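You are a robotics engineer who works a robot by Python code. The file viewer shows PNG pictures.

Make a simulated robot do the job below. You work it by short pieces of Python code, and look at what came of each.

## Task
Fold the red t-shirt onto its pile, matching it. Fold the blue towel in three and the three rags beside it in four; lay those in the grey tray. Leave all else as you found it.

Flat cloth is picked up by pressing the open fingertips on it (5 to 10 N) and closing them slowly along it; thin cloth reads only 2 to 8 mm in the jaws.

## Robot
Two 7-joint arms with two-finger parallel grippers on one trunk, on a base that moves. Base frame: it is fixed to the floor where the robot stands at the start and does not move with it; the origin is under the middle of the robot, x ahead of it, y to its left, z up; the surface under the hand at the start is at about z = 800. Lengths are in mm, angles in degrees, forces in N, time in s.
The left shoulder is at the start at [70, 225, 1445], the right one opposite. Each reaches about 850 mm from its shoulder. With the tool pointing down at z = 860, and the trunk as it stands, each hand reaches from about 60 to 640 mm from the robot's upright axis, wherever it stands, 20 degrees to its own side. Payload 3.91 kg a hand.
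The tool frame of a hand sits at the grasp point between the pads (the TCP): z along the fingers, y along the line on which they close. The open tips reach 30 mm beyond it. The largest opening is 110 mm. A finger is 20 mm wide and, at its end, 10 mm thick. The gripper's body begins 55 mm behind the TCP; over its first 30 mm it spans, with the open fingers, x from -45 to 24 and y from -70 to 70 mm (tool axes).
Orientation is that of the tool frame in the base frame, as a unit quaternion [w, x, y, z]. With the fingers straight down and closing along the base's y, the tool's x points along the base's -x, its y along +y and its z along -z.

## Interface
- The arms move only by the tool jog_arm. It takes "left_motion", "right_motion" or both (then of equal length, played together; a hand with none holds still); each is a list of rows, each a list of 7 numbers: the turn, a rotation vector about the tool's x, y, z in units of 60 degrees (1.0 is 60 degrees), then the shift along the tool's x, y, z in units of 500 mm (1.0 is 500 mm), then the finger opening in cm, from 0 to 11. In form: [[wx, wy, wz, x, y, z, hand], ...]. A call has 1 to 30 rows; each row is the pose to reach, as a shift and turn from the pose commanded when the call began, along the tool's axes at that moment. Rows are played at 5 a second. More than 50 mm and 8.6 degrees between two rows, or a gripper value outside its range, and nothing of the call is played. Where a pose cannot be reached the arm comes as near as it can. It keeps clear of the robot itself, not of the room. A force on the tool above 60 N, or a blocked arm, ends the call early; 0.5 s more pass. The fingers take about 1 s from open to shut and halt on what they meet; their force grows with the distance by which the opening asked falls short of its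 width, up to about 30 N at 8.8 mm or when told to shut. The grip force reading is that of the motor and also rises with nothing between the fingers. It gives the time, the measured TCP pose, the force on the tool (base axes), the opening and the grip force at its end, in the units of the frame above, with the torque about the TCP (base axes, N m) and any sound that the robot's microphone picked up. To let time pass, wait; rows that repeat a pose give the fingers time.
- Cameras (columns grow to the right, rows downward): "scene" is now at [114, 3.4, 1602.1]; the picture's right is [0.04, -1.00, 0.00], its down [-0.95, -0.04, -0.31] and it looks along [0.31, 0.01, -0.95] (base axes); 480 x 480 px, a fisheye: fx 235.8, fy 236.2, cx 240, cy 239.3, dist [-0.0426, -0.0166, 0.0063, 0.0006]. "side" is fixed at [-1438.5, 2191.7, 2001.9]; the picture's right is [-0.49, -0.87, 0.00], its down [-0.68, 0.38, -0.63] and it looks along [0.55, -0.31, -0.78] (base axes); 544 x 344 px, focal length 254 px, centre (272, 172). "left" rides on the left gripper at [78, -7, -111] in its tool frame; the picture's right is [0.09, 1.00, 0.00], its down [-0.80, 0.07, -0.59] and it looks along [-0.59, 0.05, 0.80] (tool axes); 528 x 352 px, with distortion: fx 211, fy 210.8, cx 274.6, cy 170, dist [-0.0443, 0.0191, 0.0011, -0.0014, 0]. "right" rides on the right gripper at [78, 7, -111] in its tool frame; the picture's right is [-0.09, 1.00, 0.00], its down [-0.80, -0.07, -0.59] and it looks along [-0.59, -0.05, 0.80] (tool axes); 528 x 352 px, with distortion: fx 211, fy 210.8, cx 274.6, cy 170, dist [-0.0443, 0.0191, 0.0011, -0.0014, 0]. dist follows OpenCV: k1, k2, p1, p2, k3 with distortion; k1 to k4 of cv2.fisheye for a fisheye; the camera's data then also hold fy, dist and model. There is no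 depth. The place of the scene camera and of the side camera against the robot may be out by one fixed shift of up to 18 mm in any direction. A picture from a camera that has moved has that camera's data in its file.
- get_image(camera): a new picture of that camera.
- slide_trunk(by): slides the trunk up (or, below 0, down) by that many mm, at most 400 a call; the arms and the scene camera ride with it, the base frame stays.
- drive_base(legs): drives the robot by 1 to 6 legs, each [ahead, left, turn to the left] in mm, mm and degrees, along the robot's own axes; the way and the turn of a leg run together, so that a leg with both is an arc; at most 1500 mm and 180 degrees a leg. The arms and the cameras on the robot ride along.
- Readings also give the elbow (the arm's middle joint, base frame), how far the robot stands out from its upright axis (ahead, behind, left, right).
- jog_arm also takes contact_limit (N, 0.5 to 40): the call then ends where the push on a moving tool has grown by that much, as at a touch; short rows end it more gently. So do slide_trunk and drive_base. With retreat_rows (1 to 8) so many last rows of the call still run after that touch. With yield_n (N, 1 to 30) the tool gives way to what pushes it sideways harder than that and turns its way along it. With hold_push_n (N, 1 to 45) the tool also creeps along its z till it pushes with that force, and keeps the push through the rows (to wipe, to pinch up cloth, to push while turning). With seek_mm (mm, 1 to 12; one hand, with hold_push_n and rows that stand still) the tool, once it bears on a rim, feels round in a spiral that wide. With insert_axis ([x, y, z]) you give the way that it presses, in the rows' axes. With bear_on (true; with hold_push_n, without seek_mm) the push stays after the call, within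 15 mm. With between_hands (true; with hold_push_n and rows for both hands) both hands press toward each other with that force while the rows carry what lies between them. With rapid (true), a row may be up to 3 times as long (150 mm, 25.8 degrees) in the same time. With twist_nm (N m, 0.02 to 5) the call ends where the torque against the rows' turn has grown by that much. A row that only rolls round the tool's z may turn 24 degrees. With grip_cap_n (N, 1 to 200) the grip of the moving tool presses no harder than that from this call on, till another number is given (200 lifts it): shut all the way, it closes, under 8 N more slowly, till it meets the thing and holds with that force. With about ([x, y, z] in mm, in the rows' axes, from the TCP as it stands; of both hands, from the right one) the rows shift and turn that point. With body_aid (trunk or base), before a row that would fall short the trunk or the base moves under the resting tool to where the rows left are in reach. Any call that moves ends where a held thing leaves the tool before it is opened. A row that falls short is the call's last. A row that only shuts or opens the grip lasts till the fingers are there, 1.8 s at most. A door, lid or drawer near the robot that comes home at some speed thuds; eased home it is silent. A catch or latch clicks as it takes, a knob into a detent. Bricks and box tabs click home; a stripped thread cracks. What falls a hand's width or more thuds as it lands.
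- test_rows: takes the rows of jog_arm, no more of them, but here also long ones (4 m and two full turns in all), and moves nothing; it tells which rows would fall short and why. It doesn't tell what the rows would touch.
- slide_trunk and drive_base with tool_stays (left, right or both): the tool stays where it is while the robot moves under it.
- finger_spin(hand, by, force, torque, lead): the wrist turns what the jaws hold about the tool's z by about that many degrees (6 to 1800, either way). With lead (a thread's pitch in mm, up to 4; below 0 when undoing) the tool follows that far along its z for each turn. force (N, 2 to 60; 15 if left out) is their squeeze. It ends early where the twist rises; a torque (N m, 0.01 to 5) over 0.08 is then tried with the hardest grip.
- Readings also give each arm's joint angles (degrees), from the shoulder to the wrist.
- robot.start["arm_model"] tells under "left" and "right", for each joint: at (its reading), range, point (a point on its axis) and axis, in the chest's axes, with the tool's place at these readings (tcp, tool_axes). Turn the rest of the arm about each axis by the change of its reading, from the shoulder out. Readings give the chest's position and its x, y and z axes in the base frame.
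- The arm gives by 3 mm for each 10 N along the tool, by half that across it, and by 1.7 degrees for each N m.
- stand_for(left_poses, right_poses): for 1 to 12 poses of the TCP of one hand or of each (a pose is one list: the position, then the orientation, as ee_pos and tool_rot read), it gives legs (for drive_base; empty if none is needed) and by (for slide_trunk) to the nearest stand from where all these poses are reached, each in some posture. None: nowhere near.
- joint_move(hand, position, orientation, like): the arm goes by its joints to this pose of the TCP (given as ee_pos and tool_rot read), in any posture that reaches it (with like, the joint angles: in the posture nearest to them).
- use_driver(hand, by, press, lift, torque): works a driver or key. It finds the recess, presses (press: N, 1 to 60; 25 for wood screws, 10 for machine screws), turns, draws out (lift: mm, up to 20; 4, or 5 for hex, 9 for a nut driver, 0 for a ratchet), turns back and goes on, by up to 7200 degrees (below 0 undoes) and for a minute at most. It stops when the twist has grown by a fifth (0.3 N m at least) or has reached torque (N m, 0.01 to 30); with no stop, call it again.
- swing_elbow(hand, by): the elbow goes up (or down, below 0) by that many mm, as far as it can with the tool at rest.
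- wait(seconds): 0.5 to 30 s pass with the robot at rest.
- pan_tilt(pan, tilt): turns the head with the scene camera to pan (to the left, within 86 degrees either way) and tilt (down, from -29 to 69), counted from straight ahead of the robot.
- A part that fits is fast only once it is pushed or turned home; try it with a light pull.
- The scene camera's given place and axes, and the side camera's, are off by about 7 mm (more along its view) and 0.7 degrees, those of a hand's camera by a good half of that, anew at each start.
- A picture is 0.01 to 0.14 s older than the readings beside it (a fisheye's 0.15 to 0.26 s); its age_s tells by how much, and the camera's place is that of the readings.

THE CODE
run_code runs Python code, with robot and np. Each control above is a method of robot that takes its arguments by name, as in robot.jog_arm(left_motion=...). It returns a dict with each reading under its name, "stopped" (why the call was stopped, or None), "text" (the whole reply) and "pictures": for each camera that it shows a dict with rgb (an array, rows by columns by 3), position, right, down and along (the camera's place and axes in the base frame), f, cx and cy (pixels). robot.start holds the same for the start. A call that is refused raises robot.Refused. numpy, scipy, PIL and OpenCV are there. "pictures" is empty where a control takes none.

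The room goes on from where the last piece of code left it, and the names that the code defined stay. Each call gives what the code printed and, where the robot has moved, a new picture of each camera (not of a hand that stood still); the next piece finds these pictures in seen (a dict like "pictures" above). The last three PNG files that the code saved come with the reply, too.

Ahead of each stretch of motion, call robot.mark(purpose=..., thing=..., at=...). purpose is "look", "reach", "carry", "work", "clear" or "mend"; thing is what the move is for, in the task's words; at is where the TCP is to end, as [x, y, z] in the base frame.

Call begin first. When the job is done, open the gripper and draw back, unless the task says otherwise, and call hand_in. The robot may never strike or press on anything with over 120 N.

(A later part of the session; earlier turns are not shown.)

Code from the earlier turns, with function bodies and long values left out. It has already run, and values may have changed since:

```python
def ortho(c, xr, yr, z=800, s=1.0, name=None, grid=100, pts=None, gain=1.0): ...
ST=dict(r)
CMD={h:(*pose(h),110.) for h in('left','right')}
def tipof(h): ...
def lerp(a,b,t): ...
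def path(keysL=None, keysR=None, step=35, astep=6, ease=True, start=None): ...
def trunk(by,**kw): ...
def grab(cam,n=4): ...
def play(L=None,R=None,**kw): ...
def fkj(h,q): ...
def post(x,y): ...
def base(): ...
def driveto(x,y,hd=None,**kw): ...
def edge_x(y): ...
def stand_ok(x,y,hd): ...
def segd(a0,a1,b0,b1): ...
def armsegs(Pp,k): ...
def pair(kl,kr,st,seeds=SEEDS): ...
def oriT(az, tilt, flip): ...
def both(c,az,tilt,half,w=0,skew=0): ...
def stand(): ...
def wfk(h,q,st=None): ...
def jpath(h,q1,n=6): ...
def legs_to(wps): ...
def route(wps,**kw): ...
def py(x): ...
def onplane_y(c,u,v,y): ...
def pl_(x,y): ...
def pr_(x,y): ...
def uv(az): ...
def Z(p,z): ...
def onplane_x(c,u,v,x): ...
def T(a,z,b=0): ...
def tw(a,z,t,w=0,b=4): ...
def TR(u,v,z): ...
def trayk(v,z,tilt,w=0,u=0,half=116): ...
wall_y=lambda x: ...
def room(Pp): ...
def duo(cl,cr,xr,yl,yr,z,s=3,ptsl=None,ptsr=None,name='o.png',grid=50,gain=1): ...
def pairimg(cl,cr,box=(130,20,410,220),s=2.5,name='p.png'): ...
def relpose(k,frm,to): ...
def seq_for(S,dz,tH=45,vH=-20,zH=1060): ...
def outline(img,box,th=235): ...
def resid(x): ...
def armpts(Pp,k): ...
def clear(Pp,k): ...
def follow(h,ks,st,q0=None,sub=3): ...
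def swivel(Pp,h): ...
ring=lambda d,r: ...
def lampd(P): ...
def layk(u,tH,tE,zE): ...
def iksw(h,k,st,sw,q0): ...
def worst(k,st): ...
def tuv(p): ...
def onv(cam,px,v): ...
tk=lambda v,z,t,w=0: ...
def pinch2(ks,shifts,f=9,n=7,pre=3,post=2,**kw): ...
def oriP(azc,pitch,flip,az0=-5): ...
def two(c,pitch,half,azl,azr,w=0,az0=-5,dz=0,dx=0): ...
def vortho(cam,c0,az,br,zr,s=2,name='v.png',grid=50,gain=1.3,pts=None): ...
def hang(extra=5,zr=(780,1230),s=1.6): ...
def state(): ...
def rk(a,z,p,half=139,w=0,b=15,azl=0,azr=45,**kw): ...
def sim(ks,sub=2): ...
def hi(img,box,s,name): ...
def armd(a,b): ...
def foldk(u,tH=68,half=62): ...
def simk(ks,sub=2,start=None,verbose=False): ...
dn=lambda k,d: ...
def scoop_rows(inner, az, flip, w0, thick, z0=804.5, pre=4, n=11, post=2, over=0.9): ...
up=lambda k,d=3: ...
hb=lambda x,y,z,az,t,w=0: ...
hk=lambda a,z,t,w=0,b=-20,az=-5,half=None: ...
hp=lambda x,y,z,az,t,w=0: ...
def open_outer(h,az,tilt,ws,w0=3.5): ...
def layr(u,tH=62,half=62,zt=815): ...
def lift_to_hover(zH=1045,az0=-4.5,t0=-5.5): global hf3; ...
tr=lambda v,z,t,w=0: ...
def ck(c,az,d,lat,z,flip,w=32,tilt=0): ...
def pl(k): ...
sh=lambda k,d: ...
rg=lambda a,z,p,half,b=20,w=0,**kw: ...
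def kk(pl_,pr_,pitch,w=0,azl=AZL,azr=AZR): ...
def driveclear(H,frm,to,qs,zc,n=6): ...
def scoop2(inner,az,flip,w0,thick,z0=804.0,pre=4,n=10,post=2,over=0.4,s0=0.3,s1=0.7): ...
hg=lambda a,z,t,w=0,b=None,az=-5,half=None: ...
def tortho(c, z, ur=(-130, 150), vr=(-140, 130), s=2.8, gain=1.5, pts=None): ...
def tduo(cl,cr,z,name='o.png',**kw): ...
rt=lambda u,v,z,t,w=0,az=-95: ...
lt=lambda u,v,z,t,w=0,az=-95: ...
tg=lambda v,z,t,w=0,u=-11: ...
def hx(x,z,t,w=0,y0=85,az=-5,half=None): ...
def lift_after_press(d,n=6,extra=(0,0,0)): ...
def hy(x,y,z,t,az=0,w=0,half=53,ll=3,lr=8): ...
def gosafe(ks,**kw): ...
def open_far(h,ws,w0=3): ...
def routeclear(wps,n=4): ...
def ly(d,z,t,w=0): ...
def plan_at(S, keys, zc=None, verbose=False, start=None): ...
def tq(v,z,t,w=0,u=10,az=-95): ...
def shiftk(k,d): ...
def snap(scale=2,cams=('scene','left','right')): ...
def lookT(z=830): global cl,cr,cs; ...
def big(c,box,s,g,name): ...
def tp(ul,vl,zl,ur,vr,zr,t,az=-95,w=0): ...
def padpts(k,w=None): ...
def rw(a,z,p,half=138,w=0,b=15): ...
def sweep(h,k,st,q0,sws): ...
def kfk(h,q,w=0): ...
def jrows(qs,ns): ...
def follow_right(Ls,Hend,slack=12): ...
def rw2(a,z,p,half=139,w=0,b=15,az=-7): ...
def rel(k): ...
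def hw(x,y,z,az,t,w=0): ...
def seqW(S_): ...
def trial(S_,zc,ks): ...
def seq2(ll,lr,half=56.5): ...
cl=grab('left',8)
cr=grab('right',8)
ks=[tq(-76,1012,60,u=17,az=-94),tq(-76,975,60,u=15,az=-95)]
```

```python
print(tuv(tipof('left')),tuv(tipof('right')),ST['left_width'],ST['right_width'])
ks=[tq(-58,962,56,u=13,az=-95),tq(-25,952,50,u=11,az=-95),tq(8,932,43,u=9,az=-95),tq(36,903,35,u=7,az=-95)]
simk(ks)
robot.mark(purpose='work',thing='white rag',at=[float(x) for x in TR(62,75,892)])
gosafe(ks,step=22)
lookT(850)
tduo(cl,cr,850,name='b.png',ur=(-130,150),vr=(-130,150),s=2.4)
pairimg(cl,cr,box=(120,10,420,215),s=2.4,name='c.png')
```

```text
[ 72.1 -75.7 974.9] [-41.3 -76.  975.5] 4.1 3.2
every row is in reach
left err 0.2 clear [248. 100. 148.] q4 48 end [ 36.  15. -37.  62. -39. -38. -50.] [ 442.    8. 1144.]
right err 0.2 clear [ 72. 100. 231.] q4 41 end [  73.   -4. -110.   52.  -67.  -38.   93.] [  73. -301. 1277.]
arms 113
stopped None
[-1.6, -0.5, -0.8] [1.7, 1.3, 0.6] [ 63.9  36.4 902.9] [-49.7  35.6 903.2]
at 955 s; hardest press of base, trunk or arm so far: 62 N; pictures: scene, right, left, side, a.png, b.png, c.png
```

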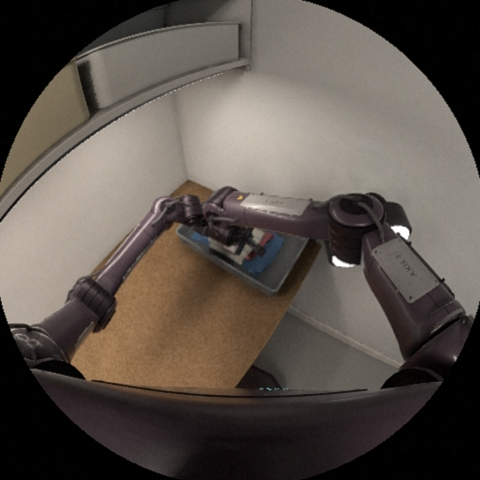

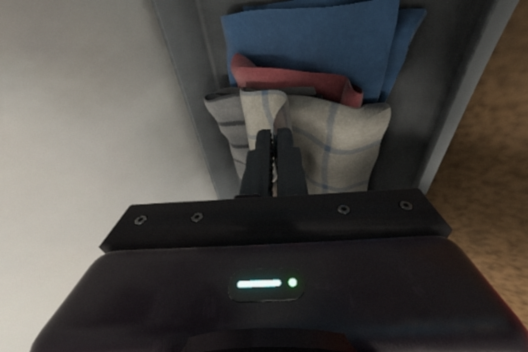

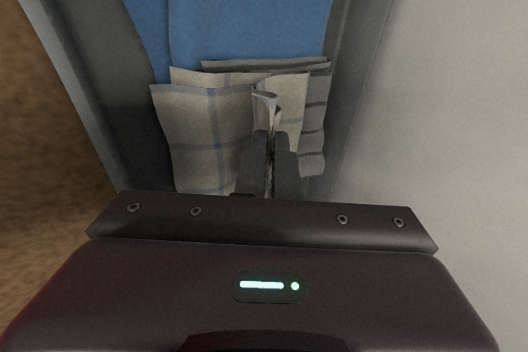

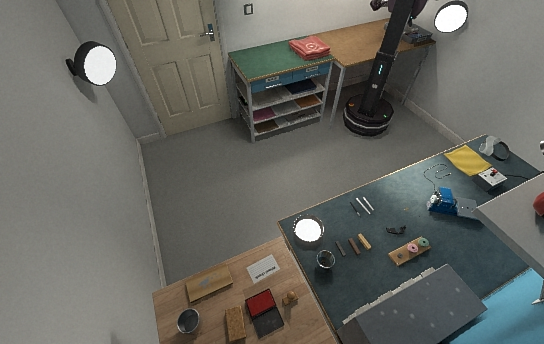

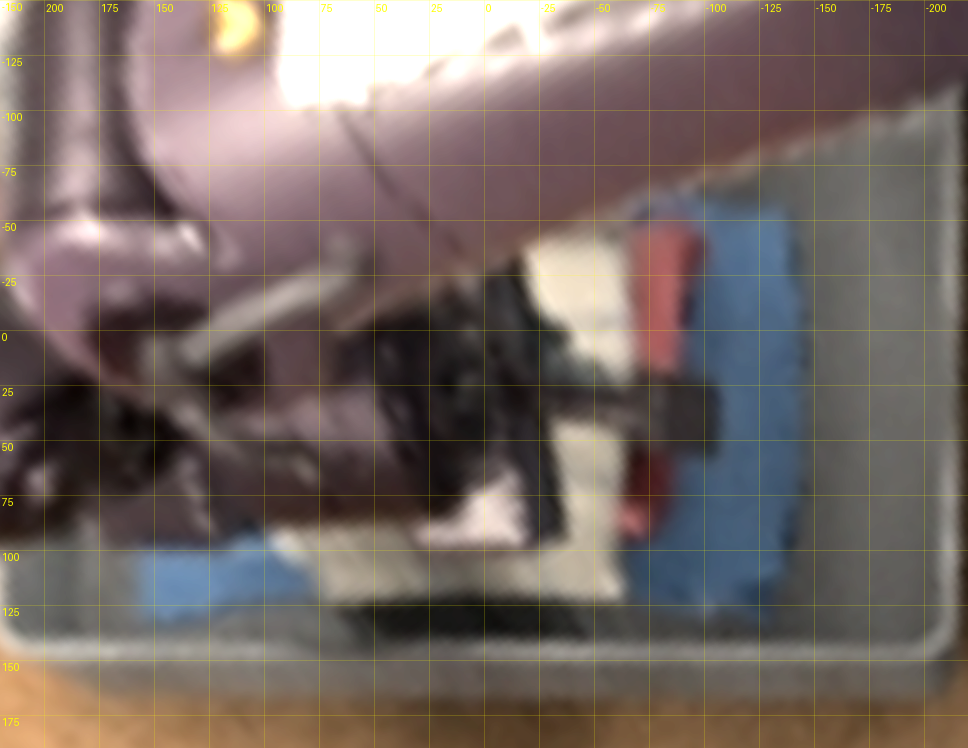

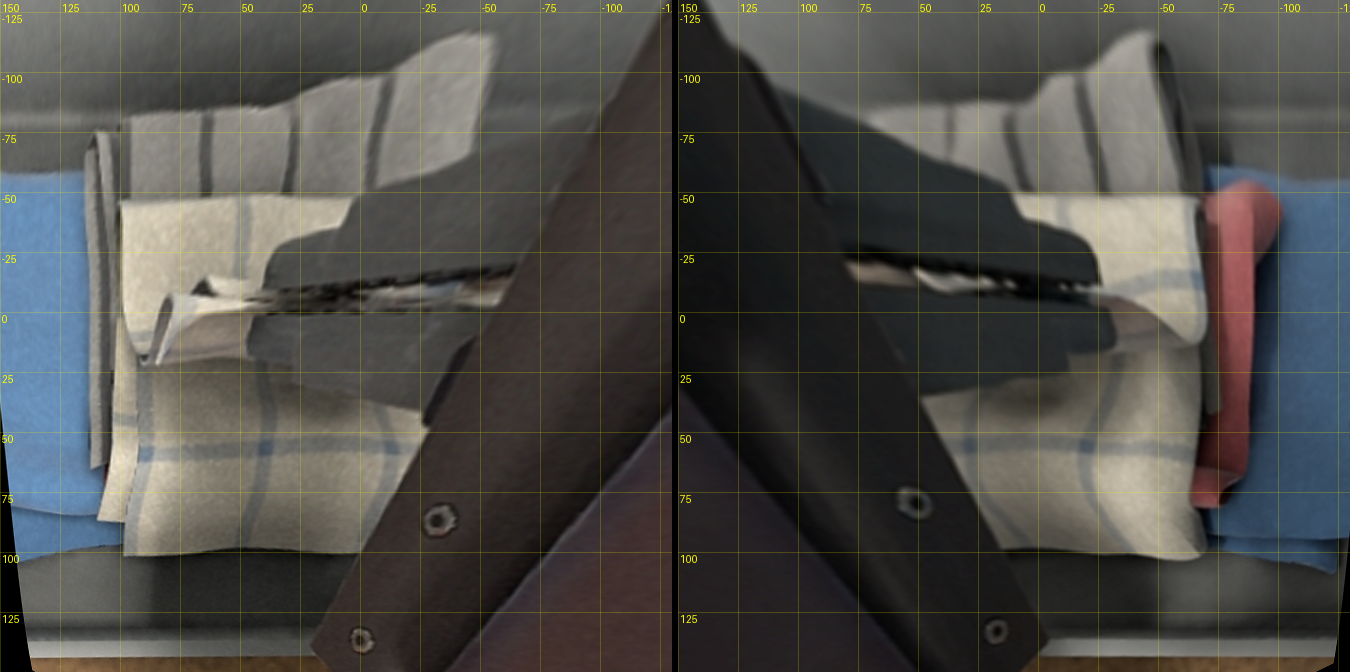

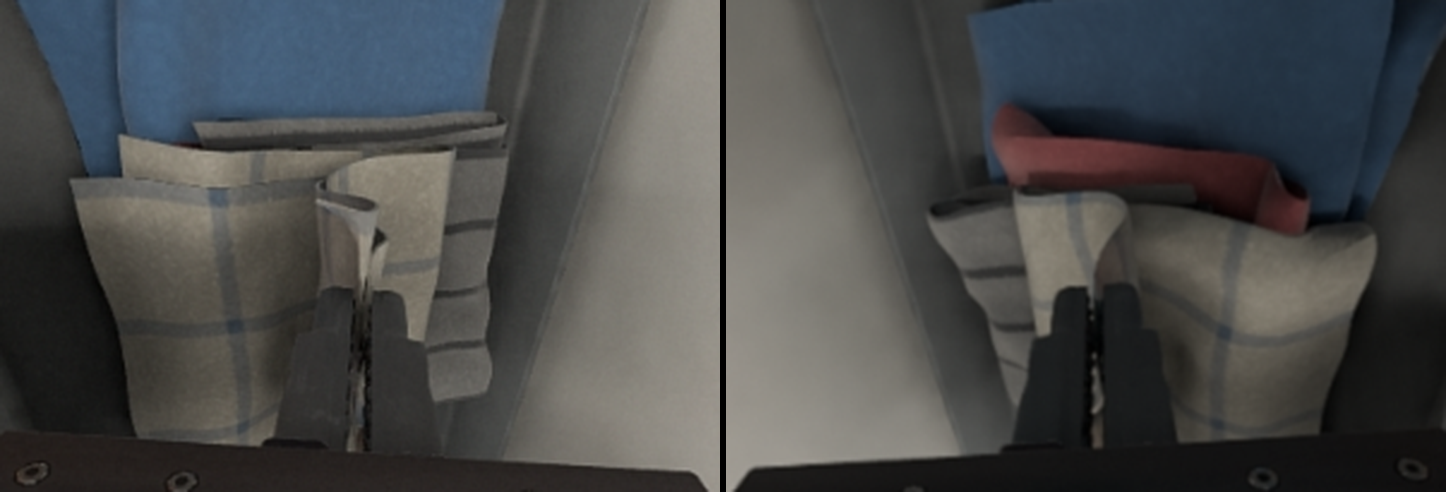

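```python
k1=tq(65,872,30,u=5,az=-95)
simk([k1])
gosafe([k1],step=16)
cl=grab('left',6);cr=grab('right',6)
print(ST['left_ft_force'],ST['right_ft_force'],tuv(tipof('left')),tuv(tipof('right')),ST['left_width'],ST['right_width'])
big(cl,(130,20,400,215),4.2,1.6,'b.png');big(cr,(160,20,430,215),4.2,1.9,'c.png')
```

```text
every row is in reach
left err 0.3 clear [259. 180. 147.] q4 61 end [ 35.  15. -38.  61. -41. -40. -49.] [ 442.   16. 1140.]
right err 0.3 clear [ 63. 180. 243.] q4 50 end [  69.   -5. -108.   51.  -65.  -37.   91.] [  71. -294. 1259.]
arms 113
stopped None
[-0.2, 0.2, 1.6] [2.1, 2.3, 1.5] [ 62.3  65.3 872.2] [-51.4  64.7 871.7] 3.8 3.2
at 956 s; hardest press of base, trunk or arm so far: 62 N; pictures: scene, right, left, side, b.png, c.png
```

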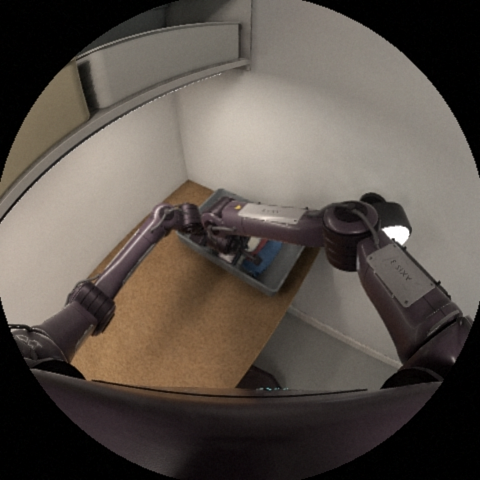

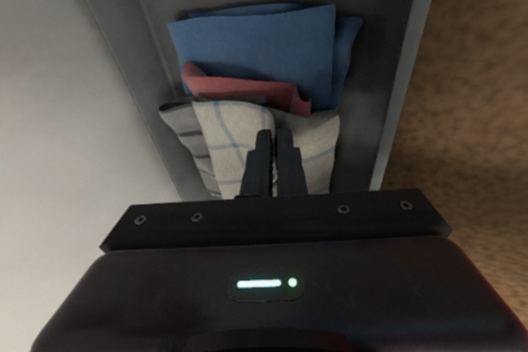

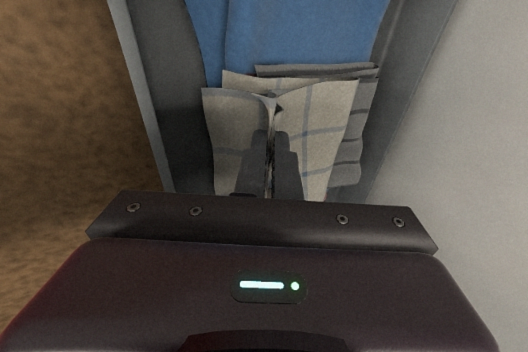

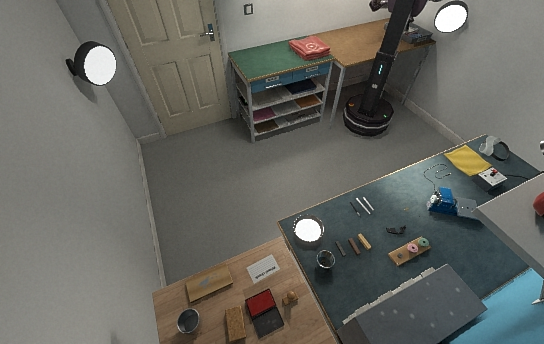

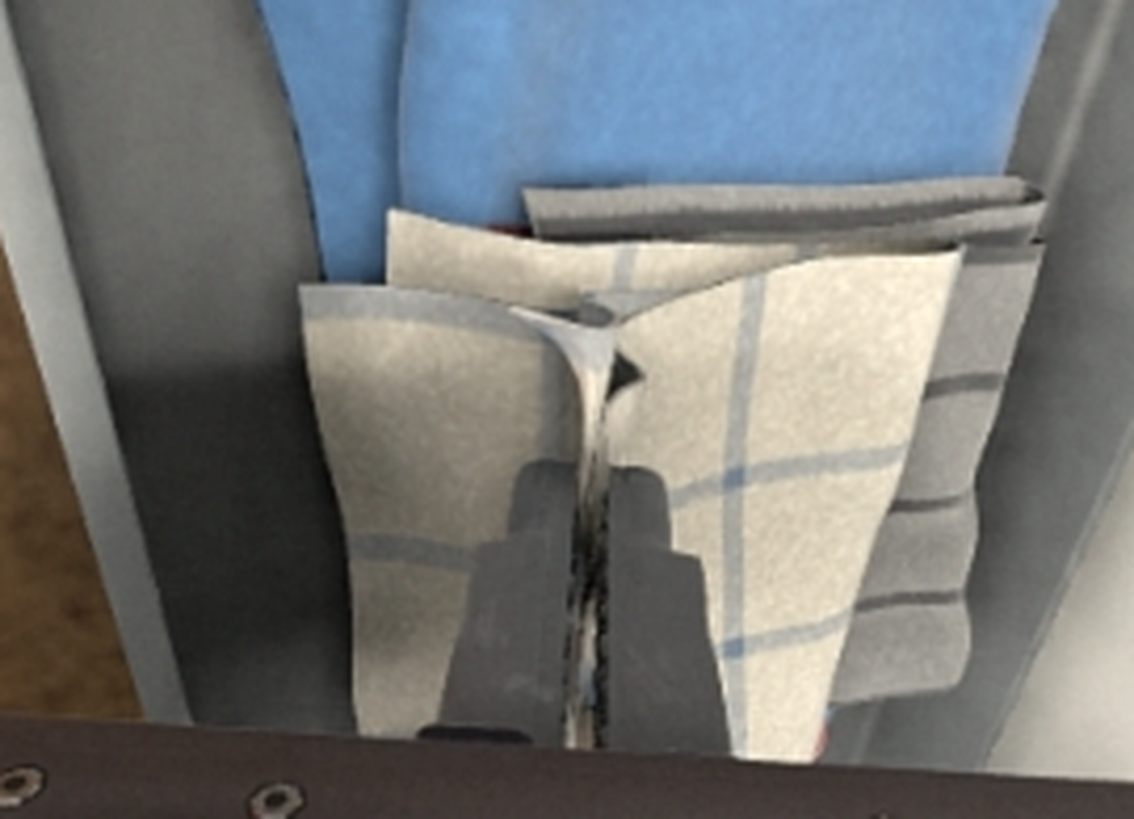

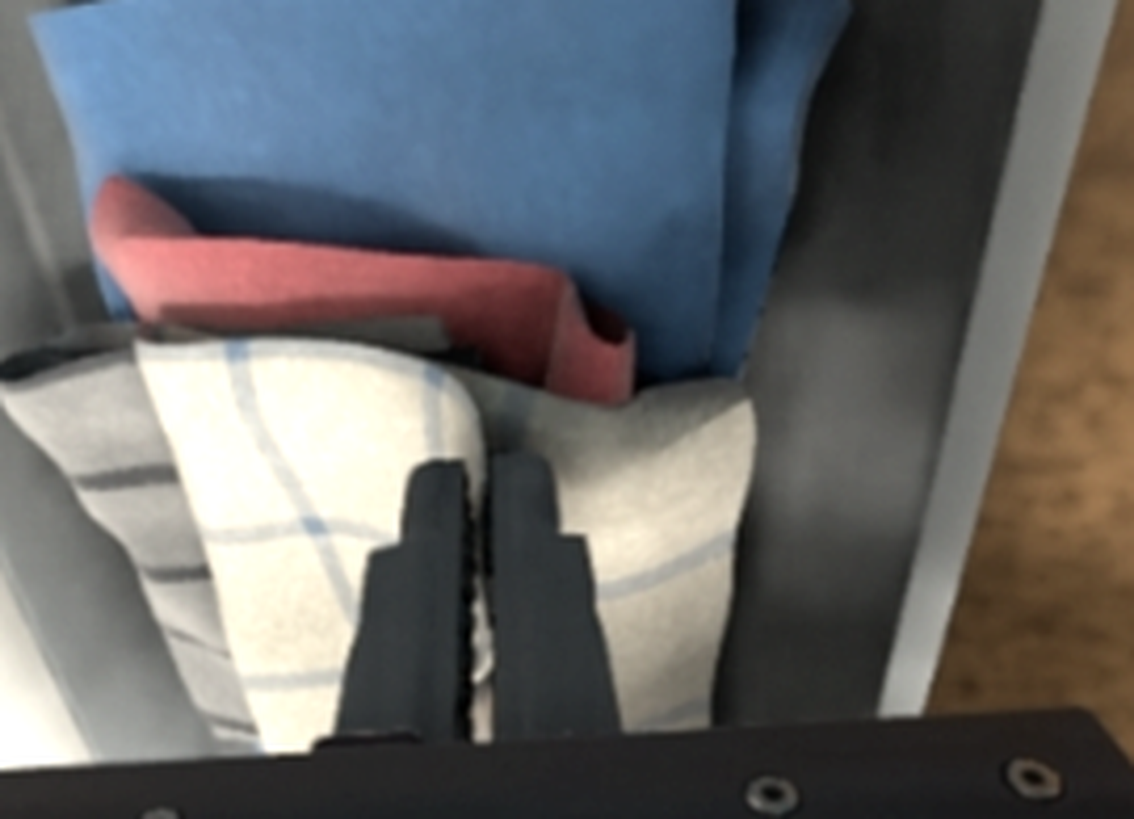

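```python
robot.mark(purpose='clear',thing='white rag',at=[float(x) for x in TR(70,125,985)])
k2=tp(61,69,877,-53,69,877,30,-95,w=20)
k3=tp(62,102,896,-54,102,896,32,-95,w=26)
k4=tp(70,125,965,-60,120,965,25,-93,w=32)
simk([k2,k3,k4])
Lr=[lerp(CMD['left'],k2[0],x) for x in (0.5,1,1,1)];Rr=[lerp(CMD['right'],k2[1],x) for x in (0.5,1,1,1)]
L2_,R2_=path([k3[0],k4[0]],[k3[1],k4[1]],step=18,start={'left':k2[0],'right':k2[1]})
r=play(Lr+L2_,Rr+R2_);print(r['stopped'])
lookT(855)
tduo(cl,cr,858,name='b.png',ur=(-130,150),vr=(-130,150),s=2.4,gain=1.5)
pairimg(cl,cr,box=(130,0,410,215),s=2.5,name='c.png')
```

```text
every row is in reach
left err 0.1 clear [266. 201. 145.] q4 61 end [ 33.  20. -25.  81. -72. -54. -25.] [ 459.   37. 1141.]
right err 0.3 clear [ 65. 201. 179.] q4 50 end [  86.   -2. -112.   75.  -77.  -22.  111.] [  70. -320. 1343.]
arms 113
None
[-0.8, -0.6, -1.2] [0.9, -0.2, 0.8] [ 70.1 125.8 965. ] [-59.2 119.9 965.5]
at 959 s; hardest press of base, trunk or arm so far: 62 N; pictures: scene, right, left, side, a.png, b.png, c.png
```

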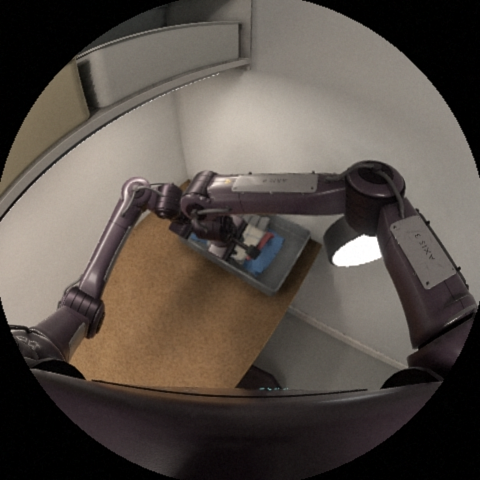

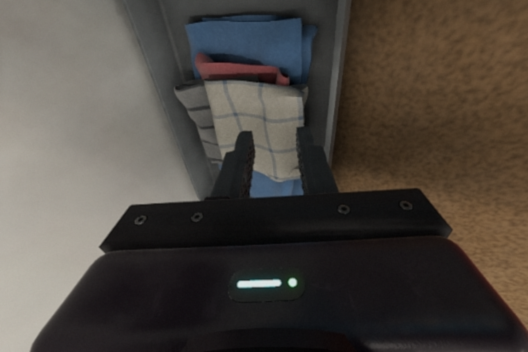

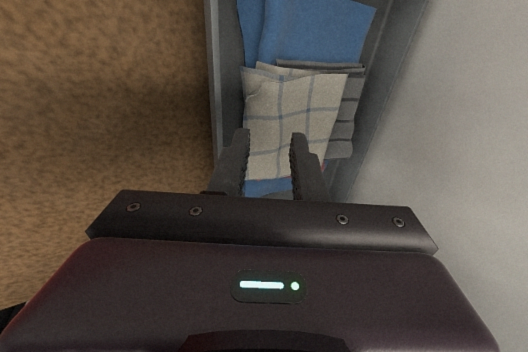

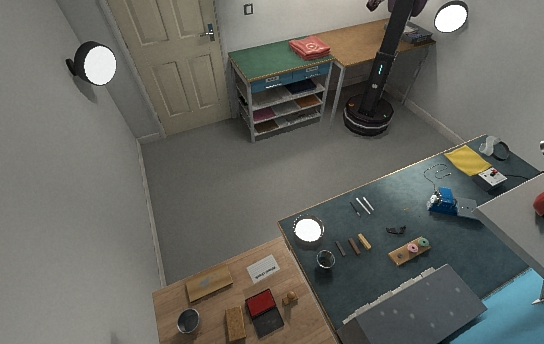

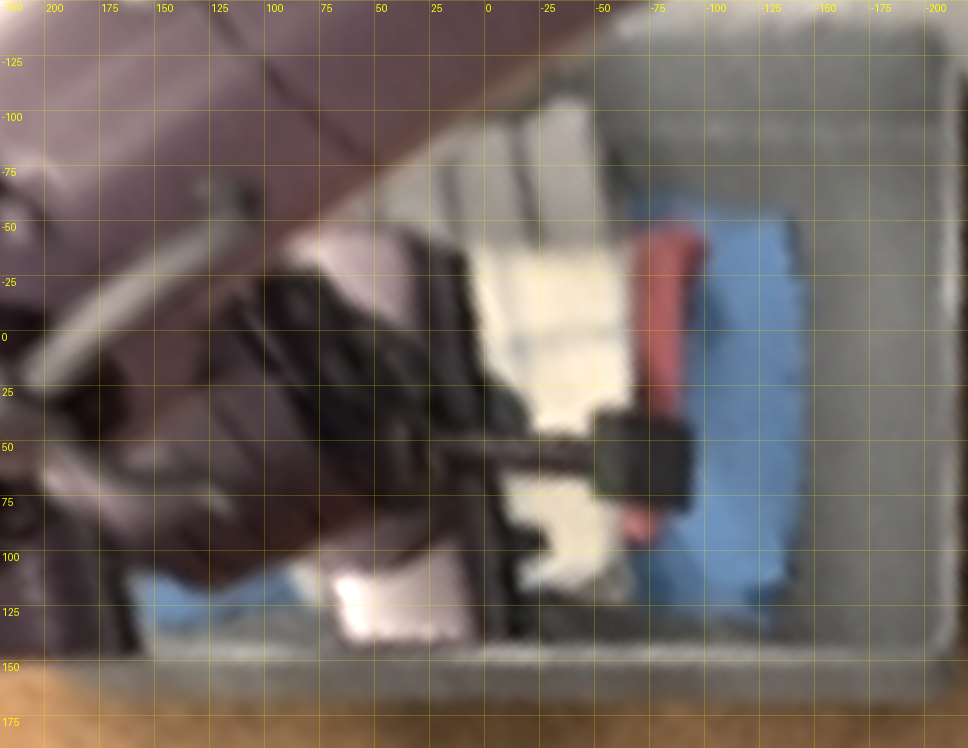

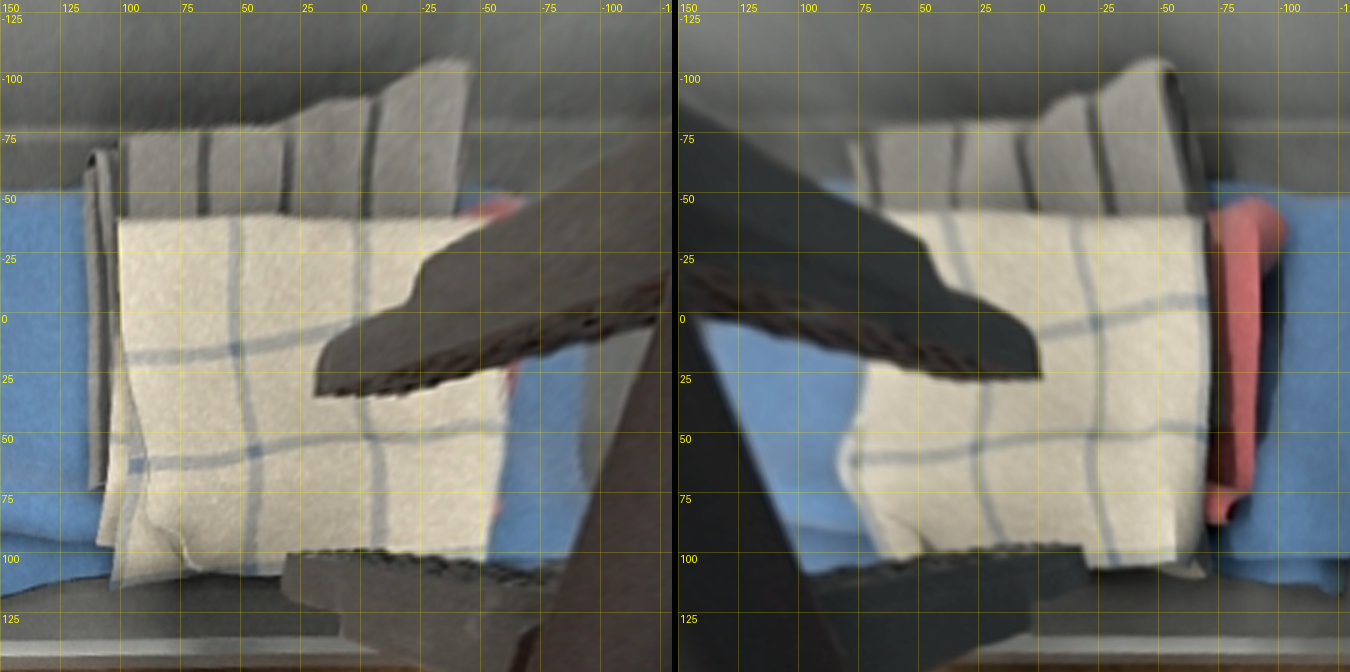

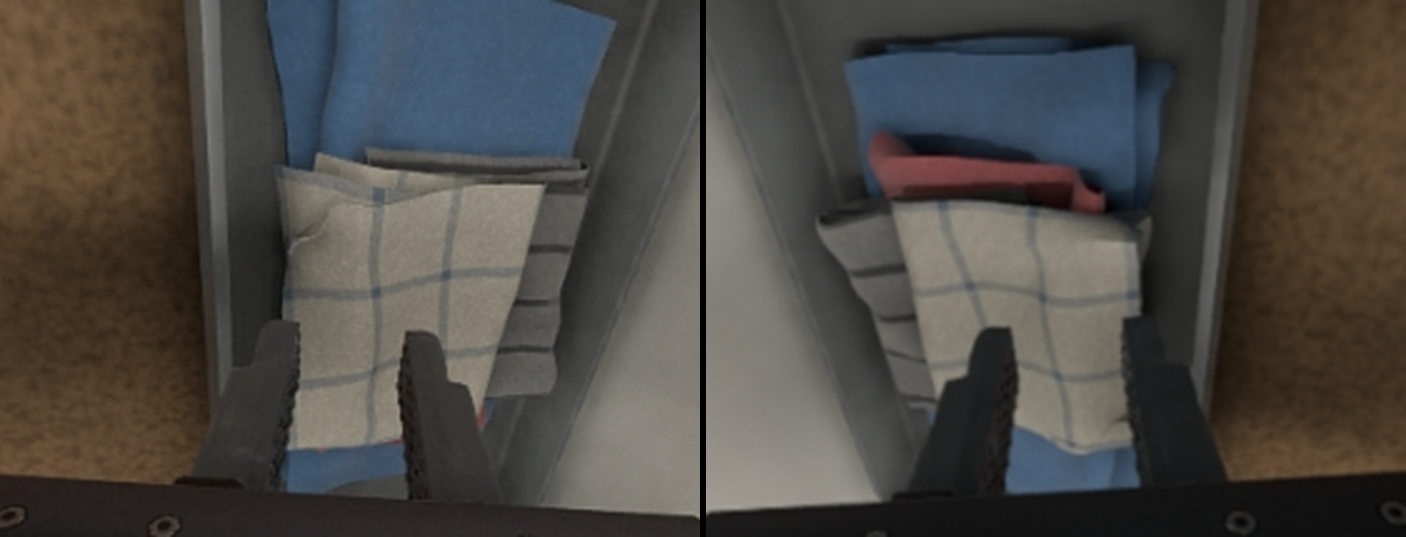

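```python
cl=grab('left',20);cr=grab('right',20)
big(cl,(225,45,305,125),13,1.7,'a.png');big(cr,(255,140,325,200),14,2.2,'b.png');big(cr,(255,50,325,110),14,2.2,'c.png');print(tuv(cl['position']),tuv(cr['position']))
```

```text
[ 146.4  191.2 1090.8] [-138.5  183.4 1091.4]
at 959 s; hardest press of base, trunk or arm so far: 62 N; pictures: a.png, b.png, c.png
```

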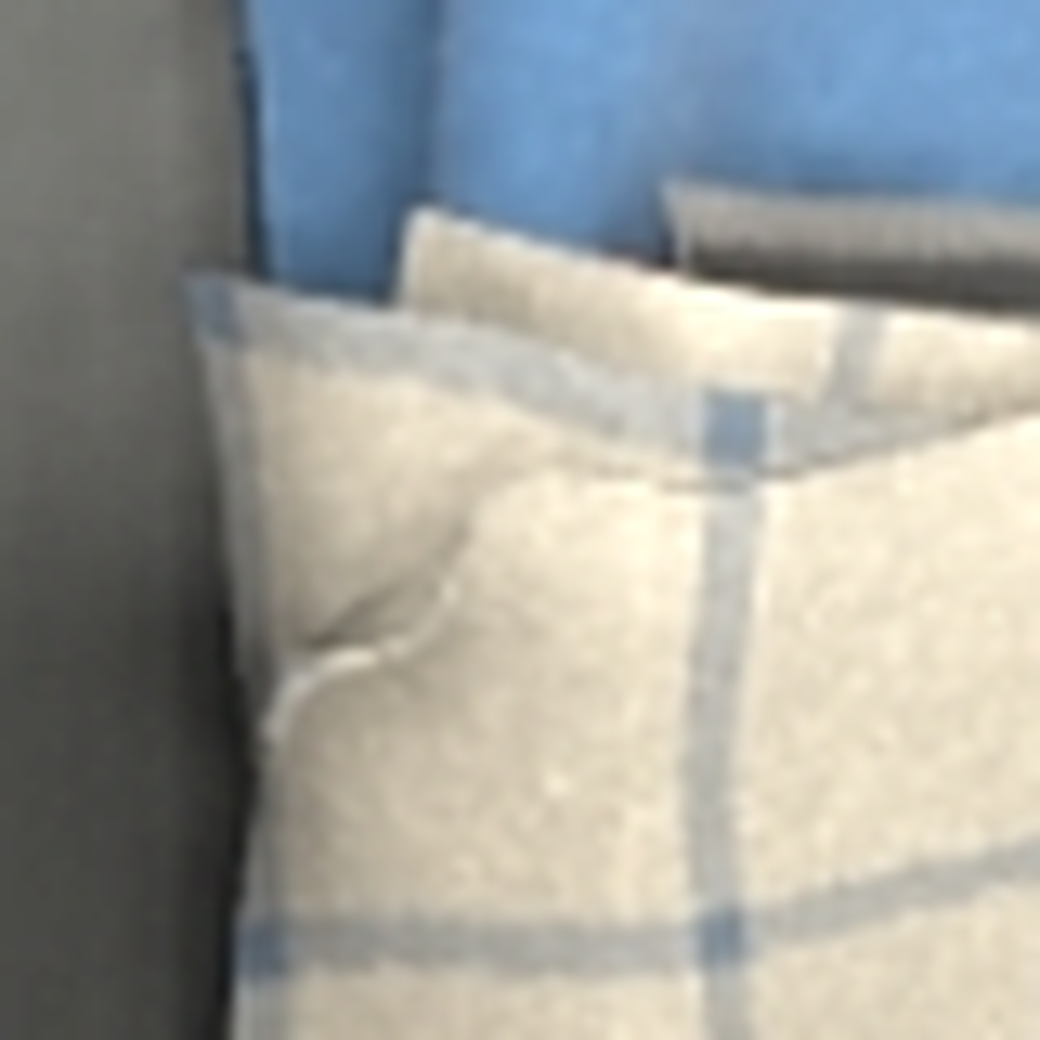

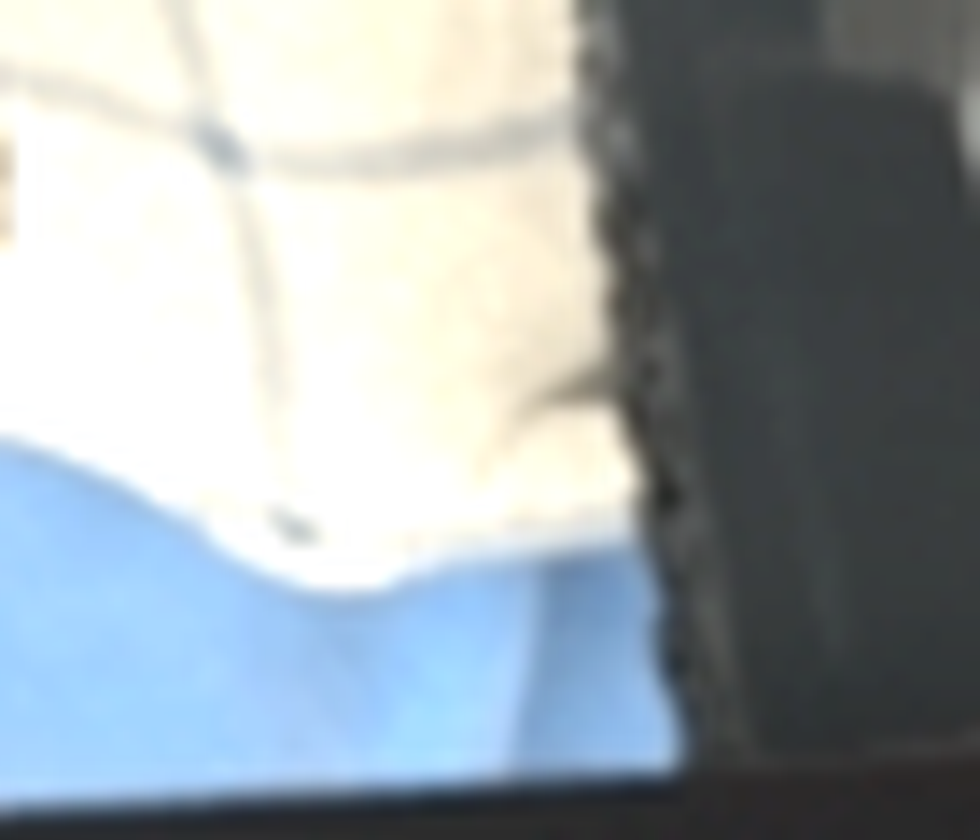

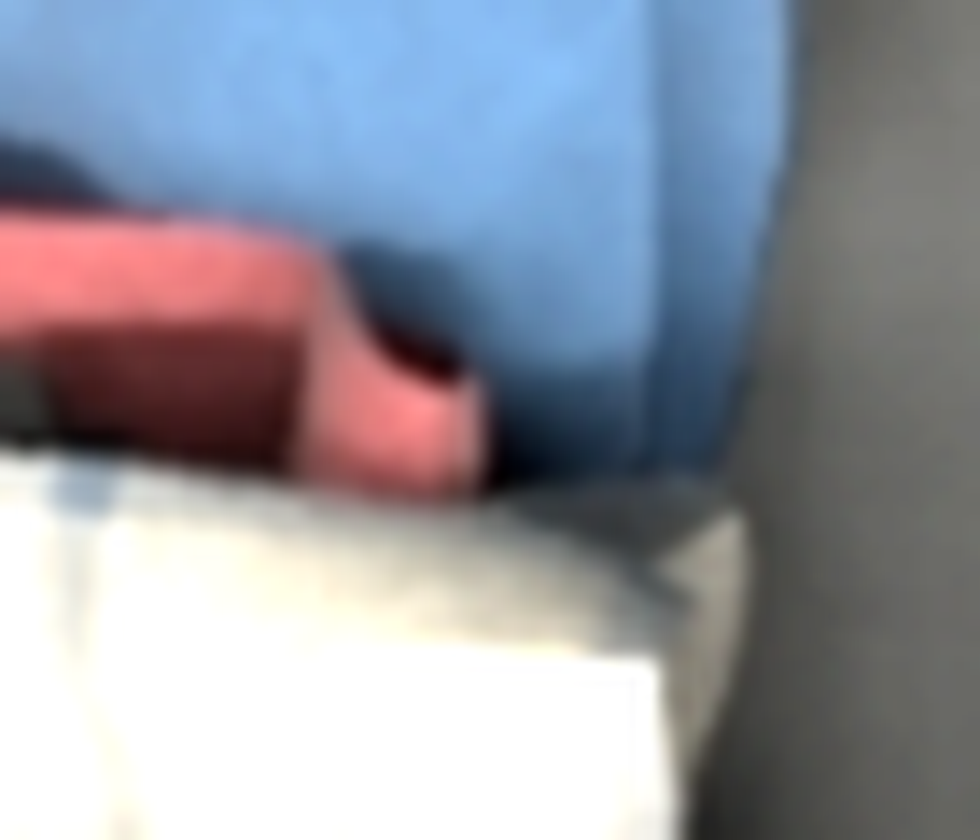

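```python
routeclear([(-60,200,-25)])
robot.mark(purpose='clear',thing='grey tray',at=[500,0,992])
route([(-60,200,-25)]);print(base(),tipof('left'),tipof('right'),ST['left_width'],ST['right_width']);state()
cs=grab('scene',20)
tortho(cs,845,ur=(-240,240),vr=(-180,180),s=2.4,gain=1.5).save('a.png')
ortho(cs,(300,900),(400,1100),z=850,s=1.5,name='b.png',grid=100)
s_=grab('side',12);big(s_,(215,0,455,150),5,1.3,'c.png')
```

```text
route clear (lamp,wall,shelf) left [338. 347. 173.] right [130. 268. 163.]
(-52.0, 195.3, np.float64(-24.204494706533612)) [530.67296352  54.7977001  964.95583491] [424.56871554 -19.60092274 965.66644228] 30.0 31.3
left clear [556. 677. 170.]
right clear [263. 428. 164.]
at 962 s; hardest press of base, trunk or arm so far: 62 N; pictures: scene, right, left, side, a.png, b.png, c.png
```

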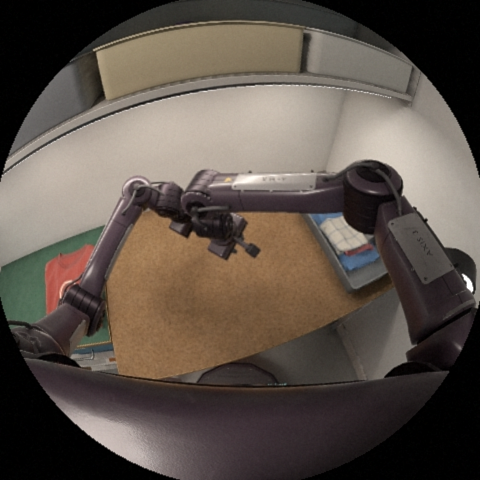

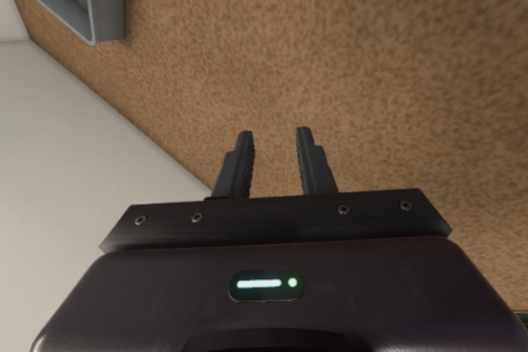

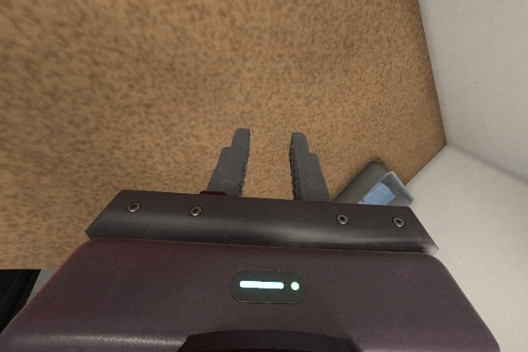

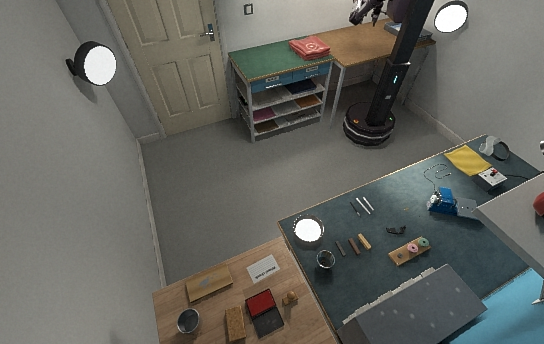

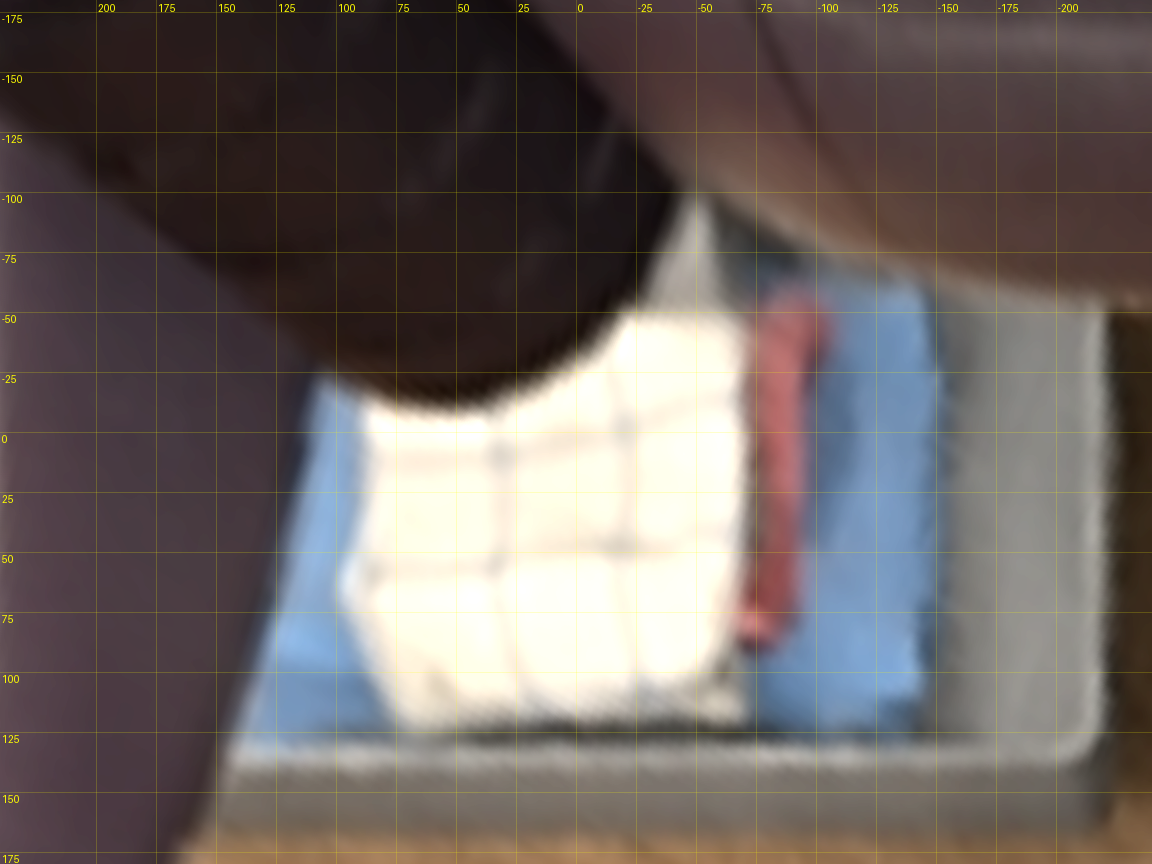

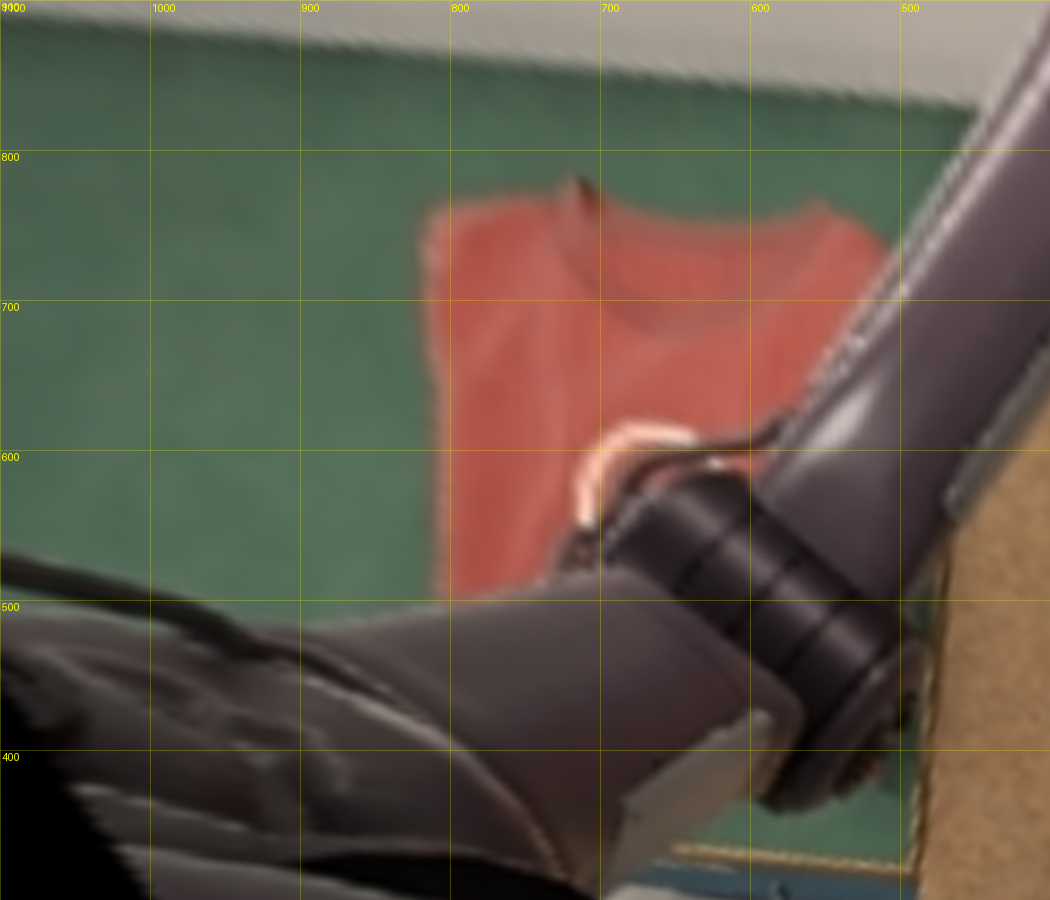

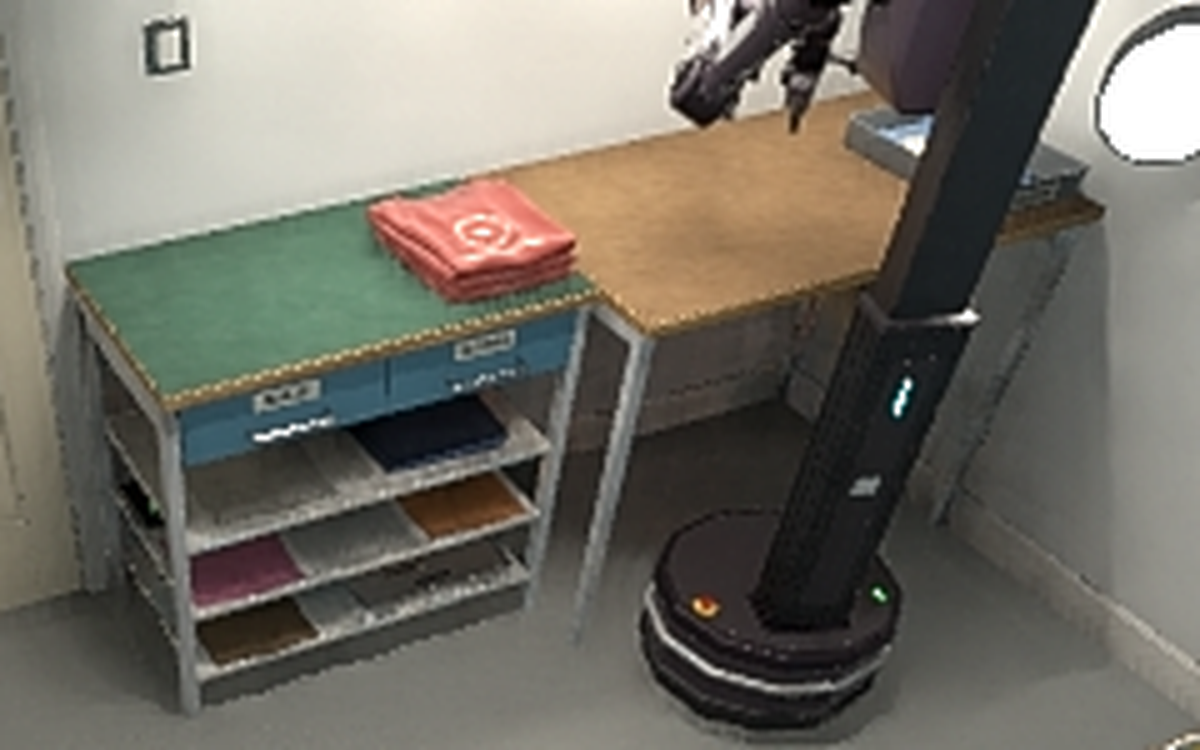

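Request:
hand_in()

```text
Handed in.
```

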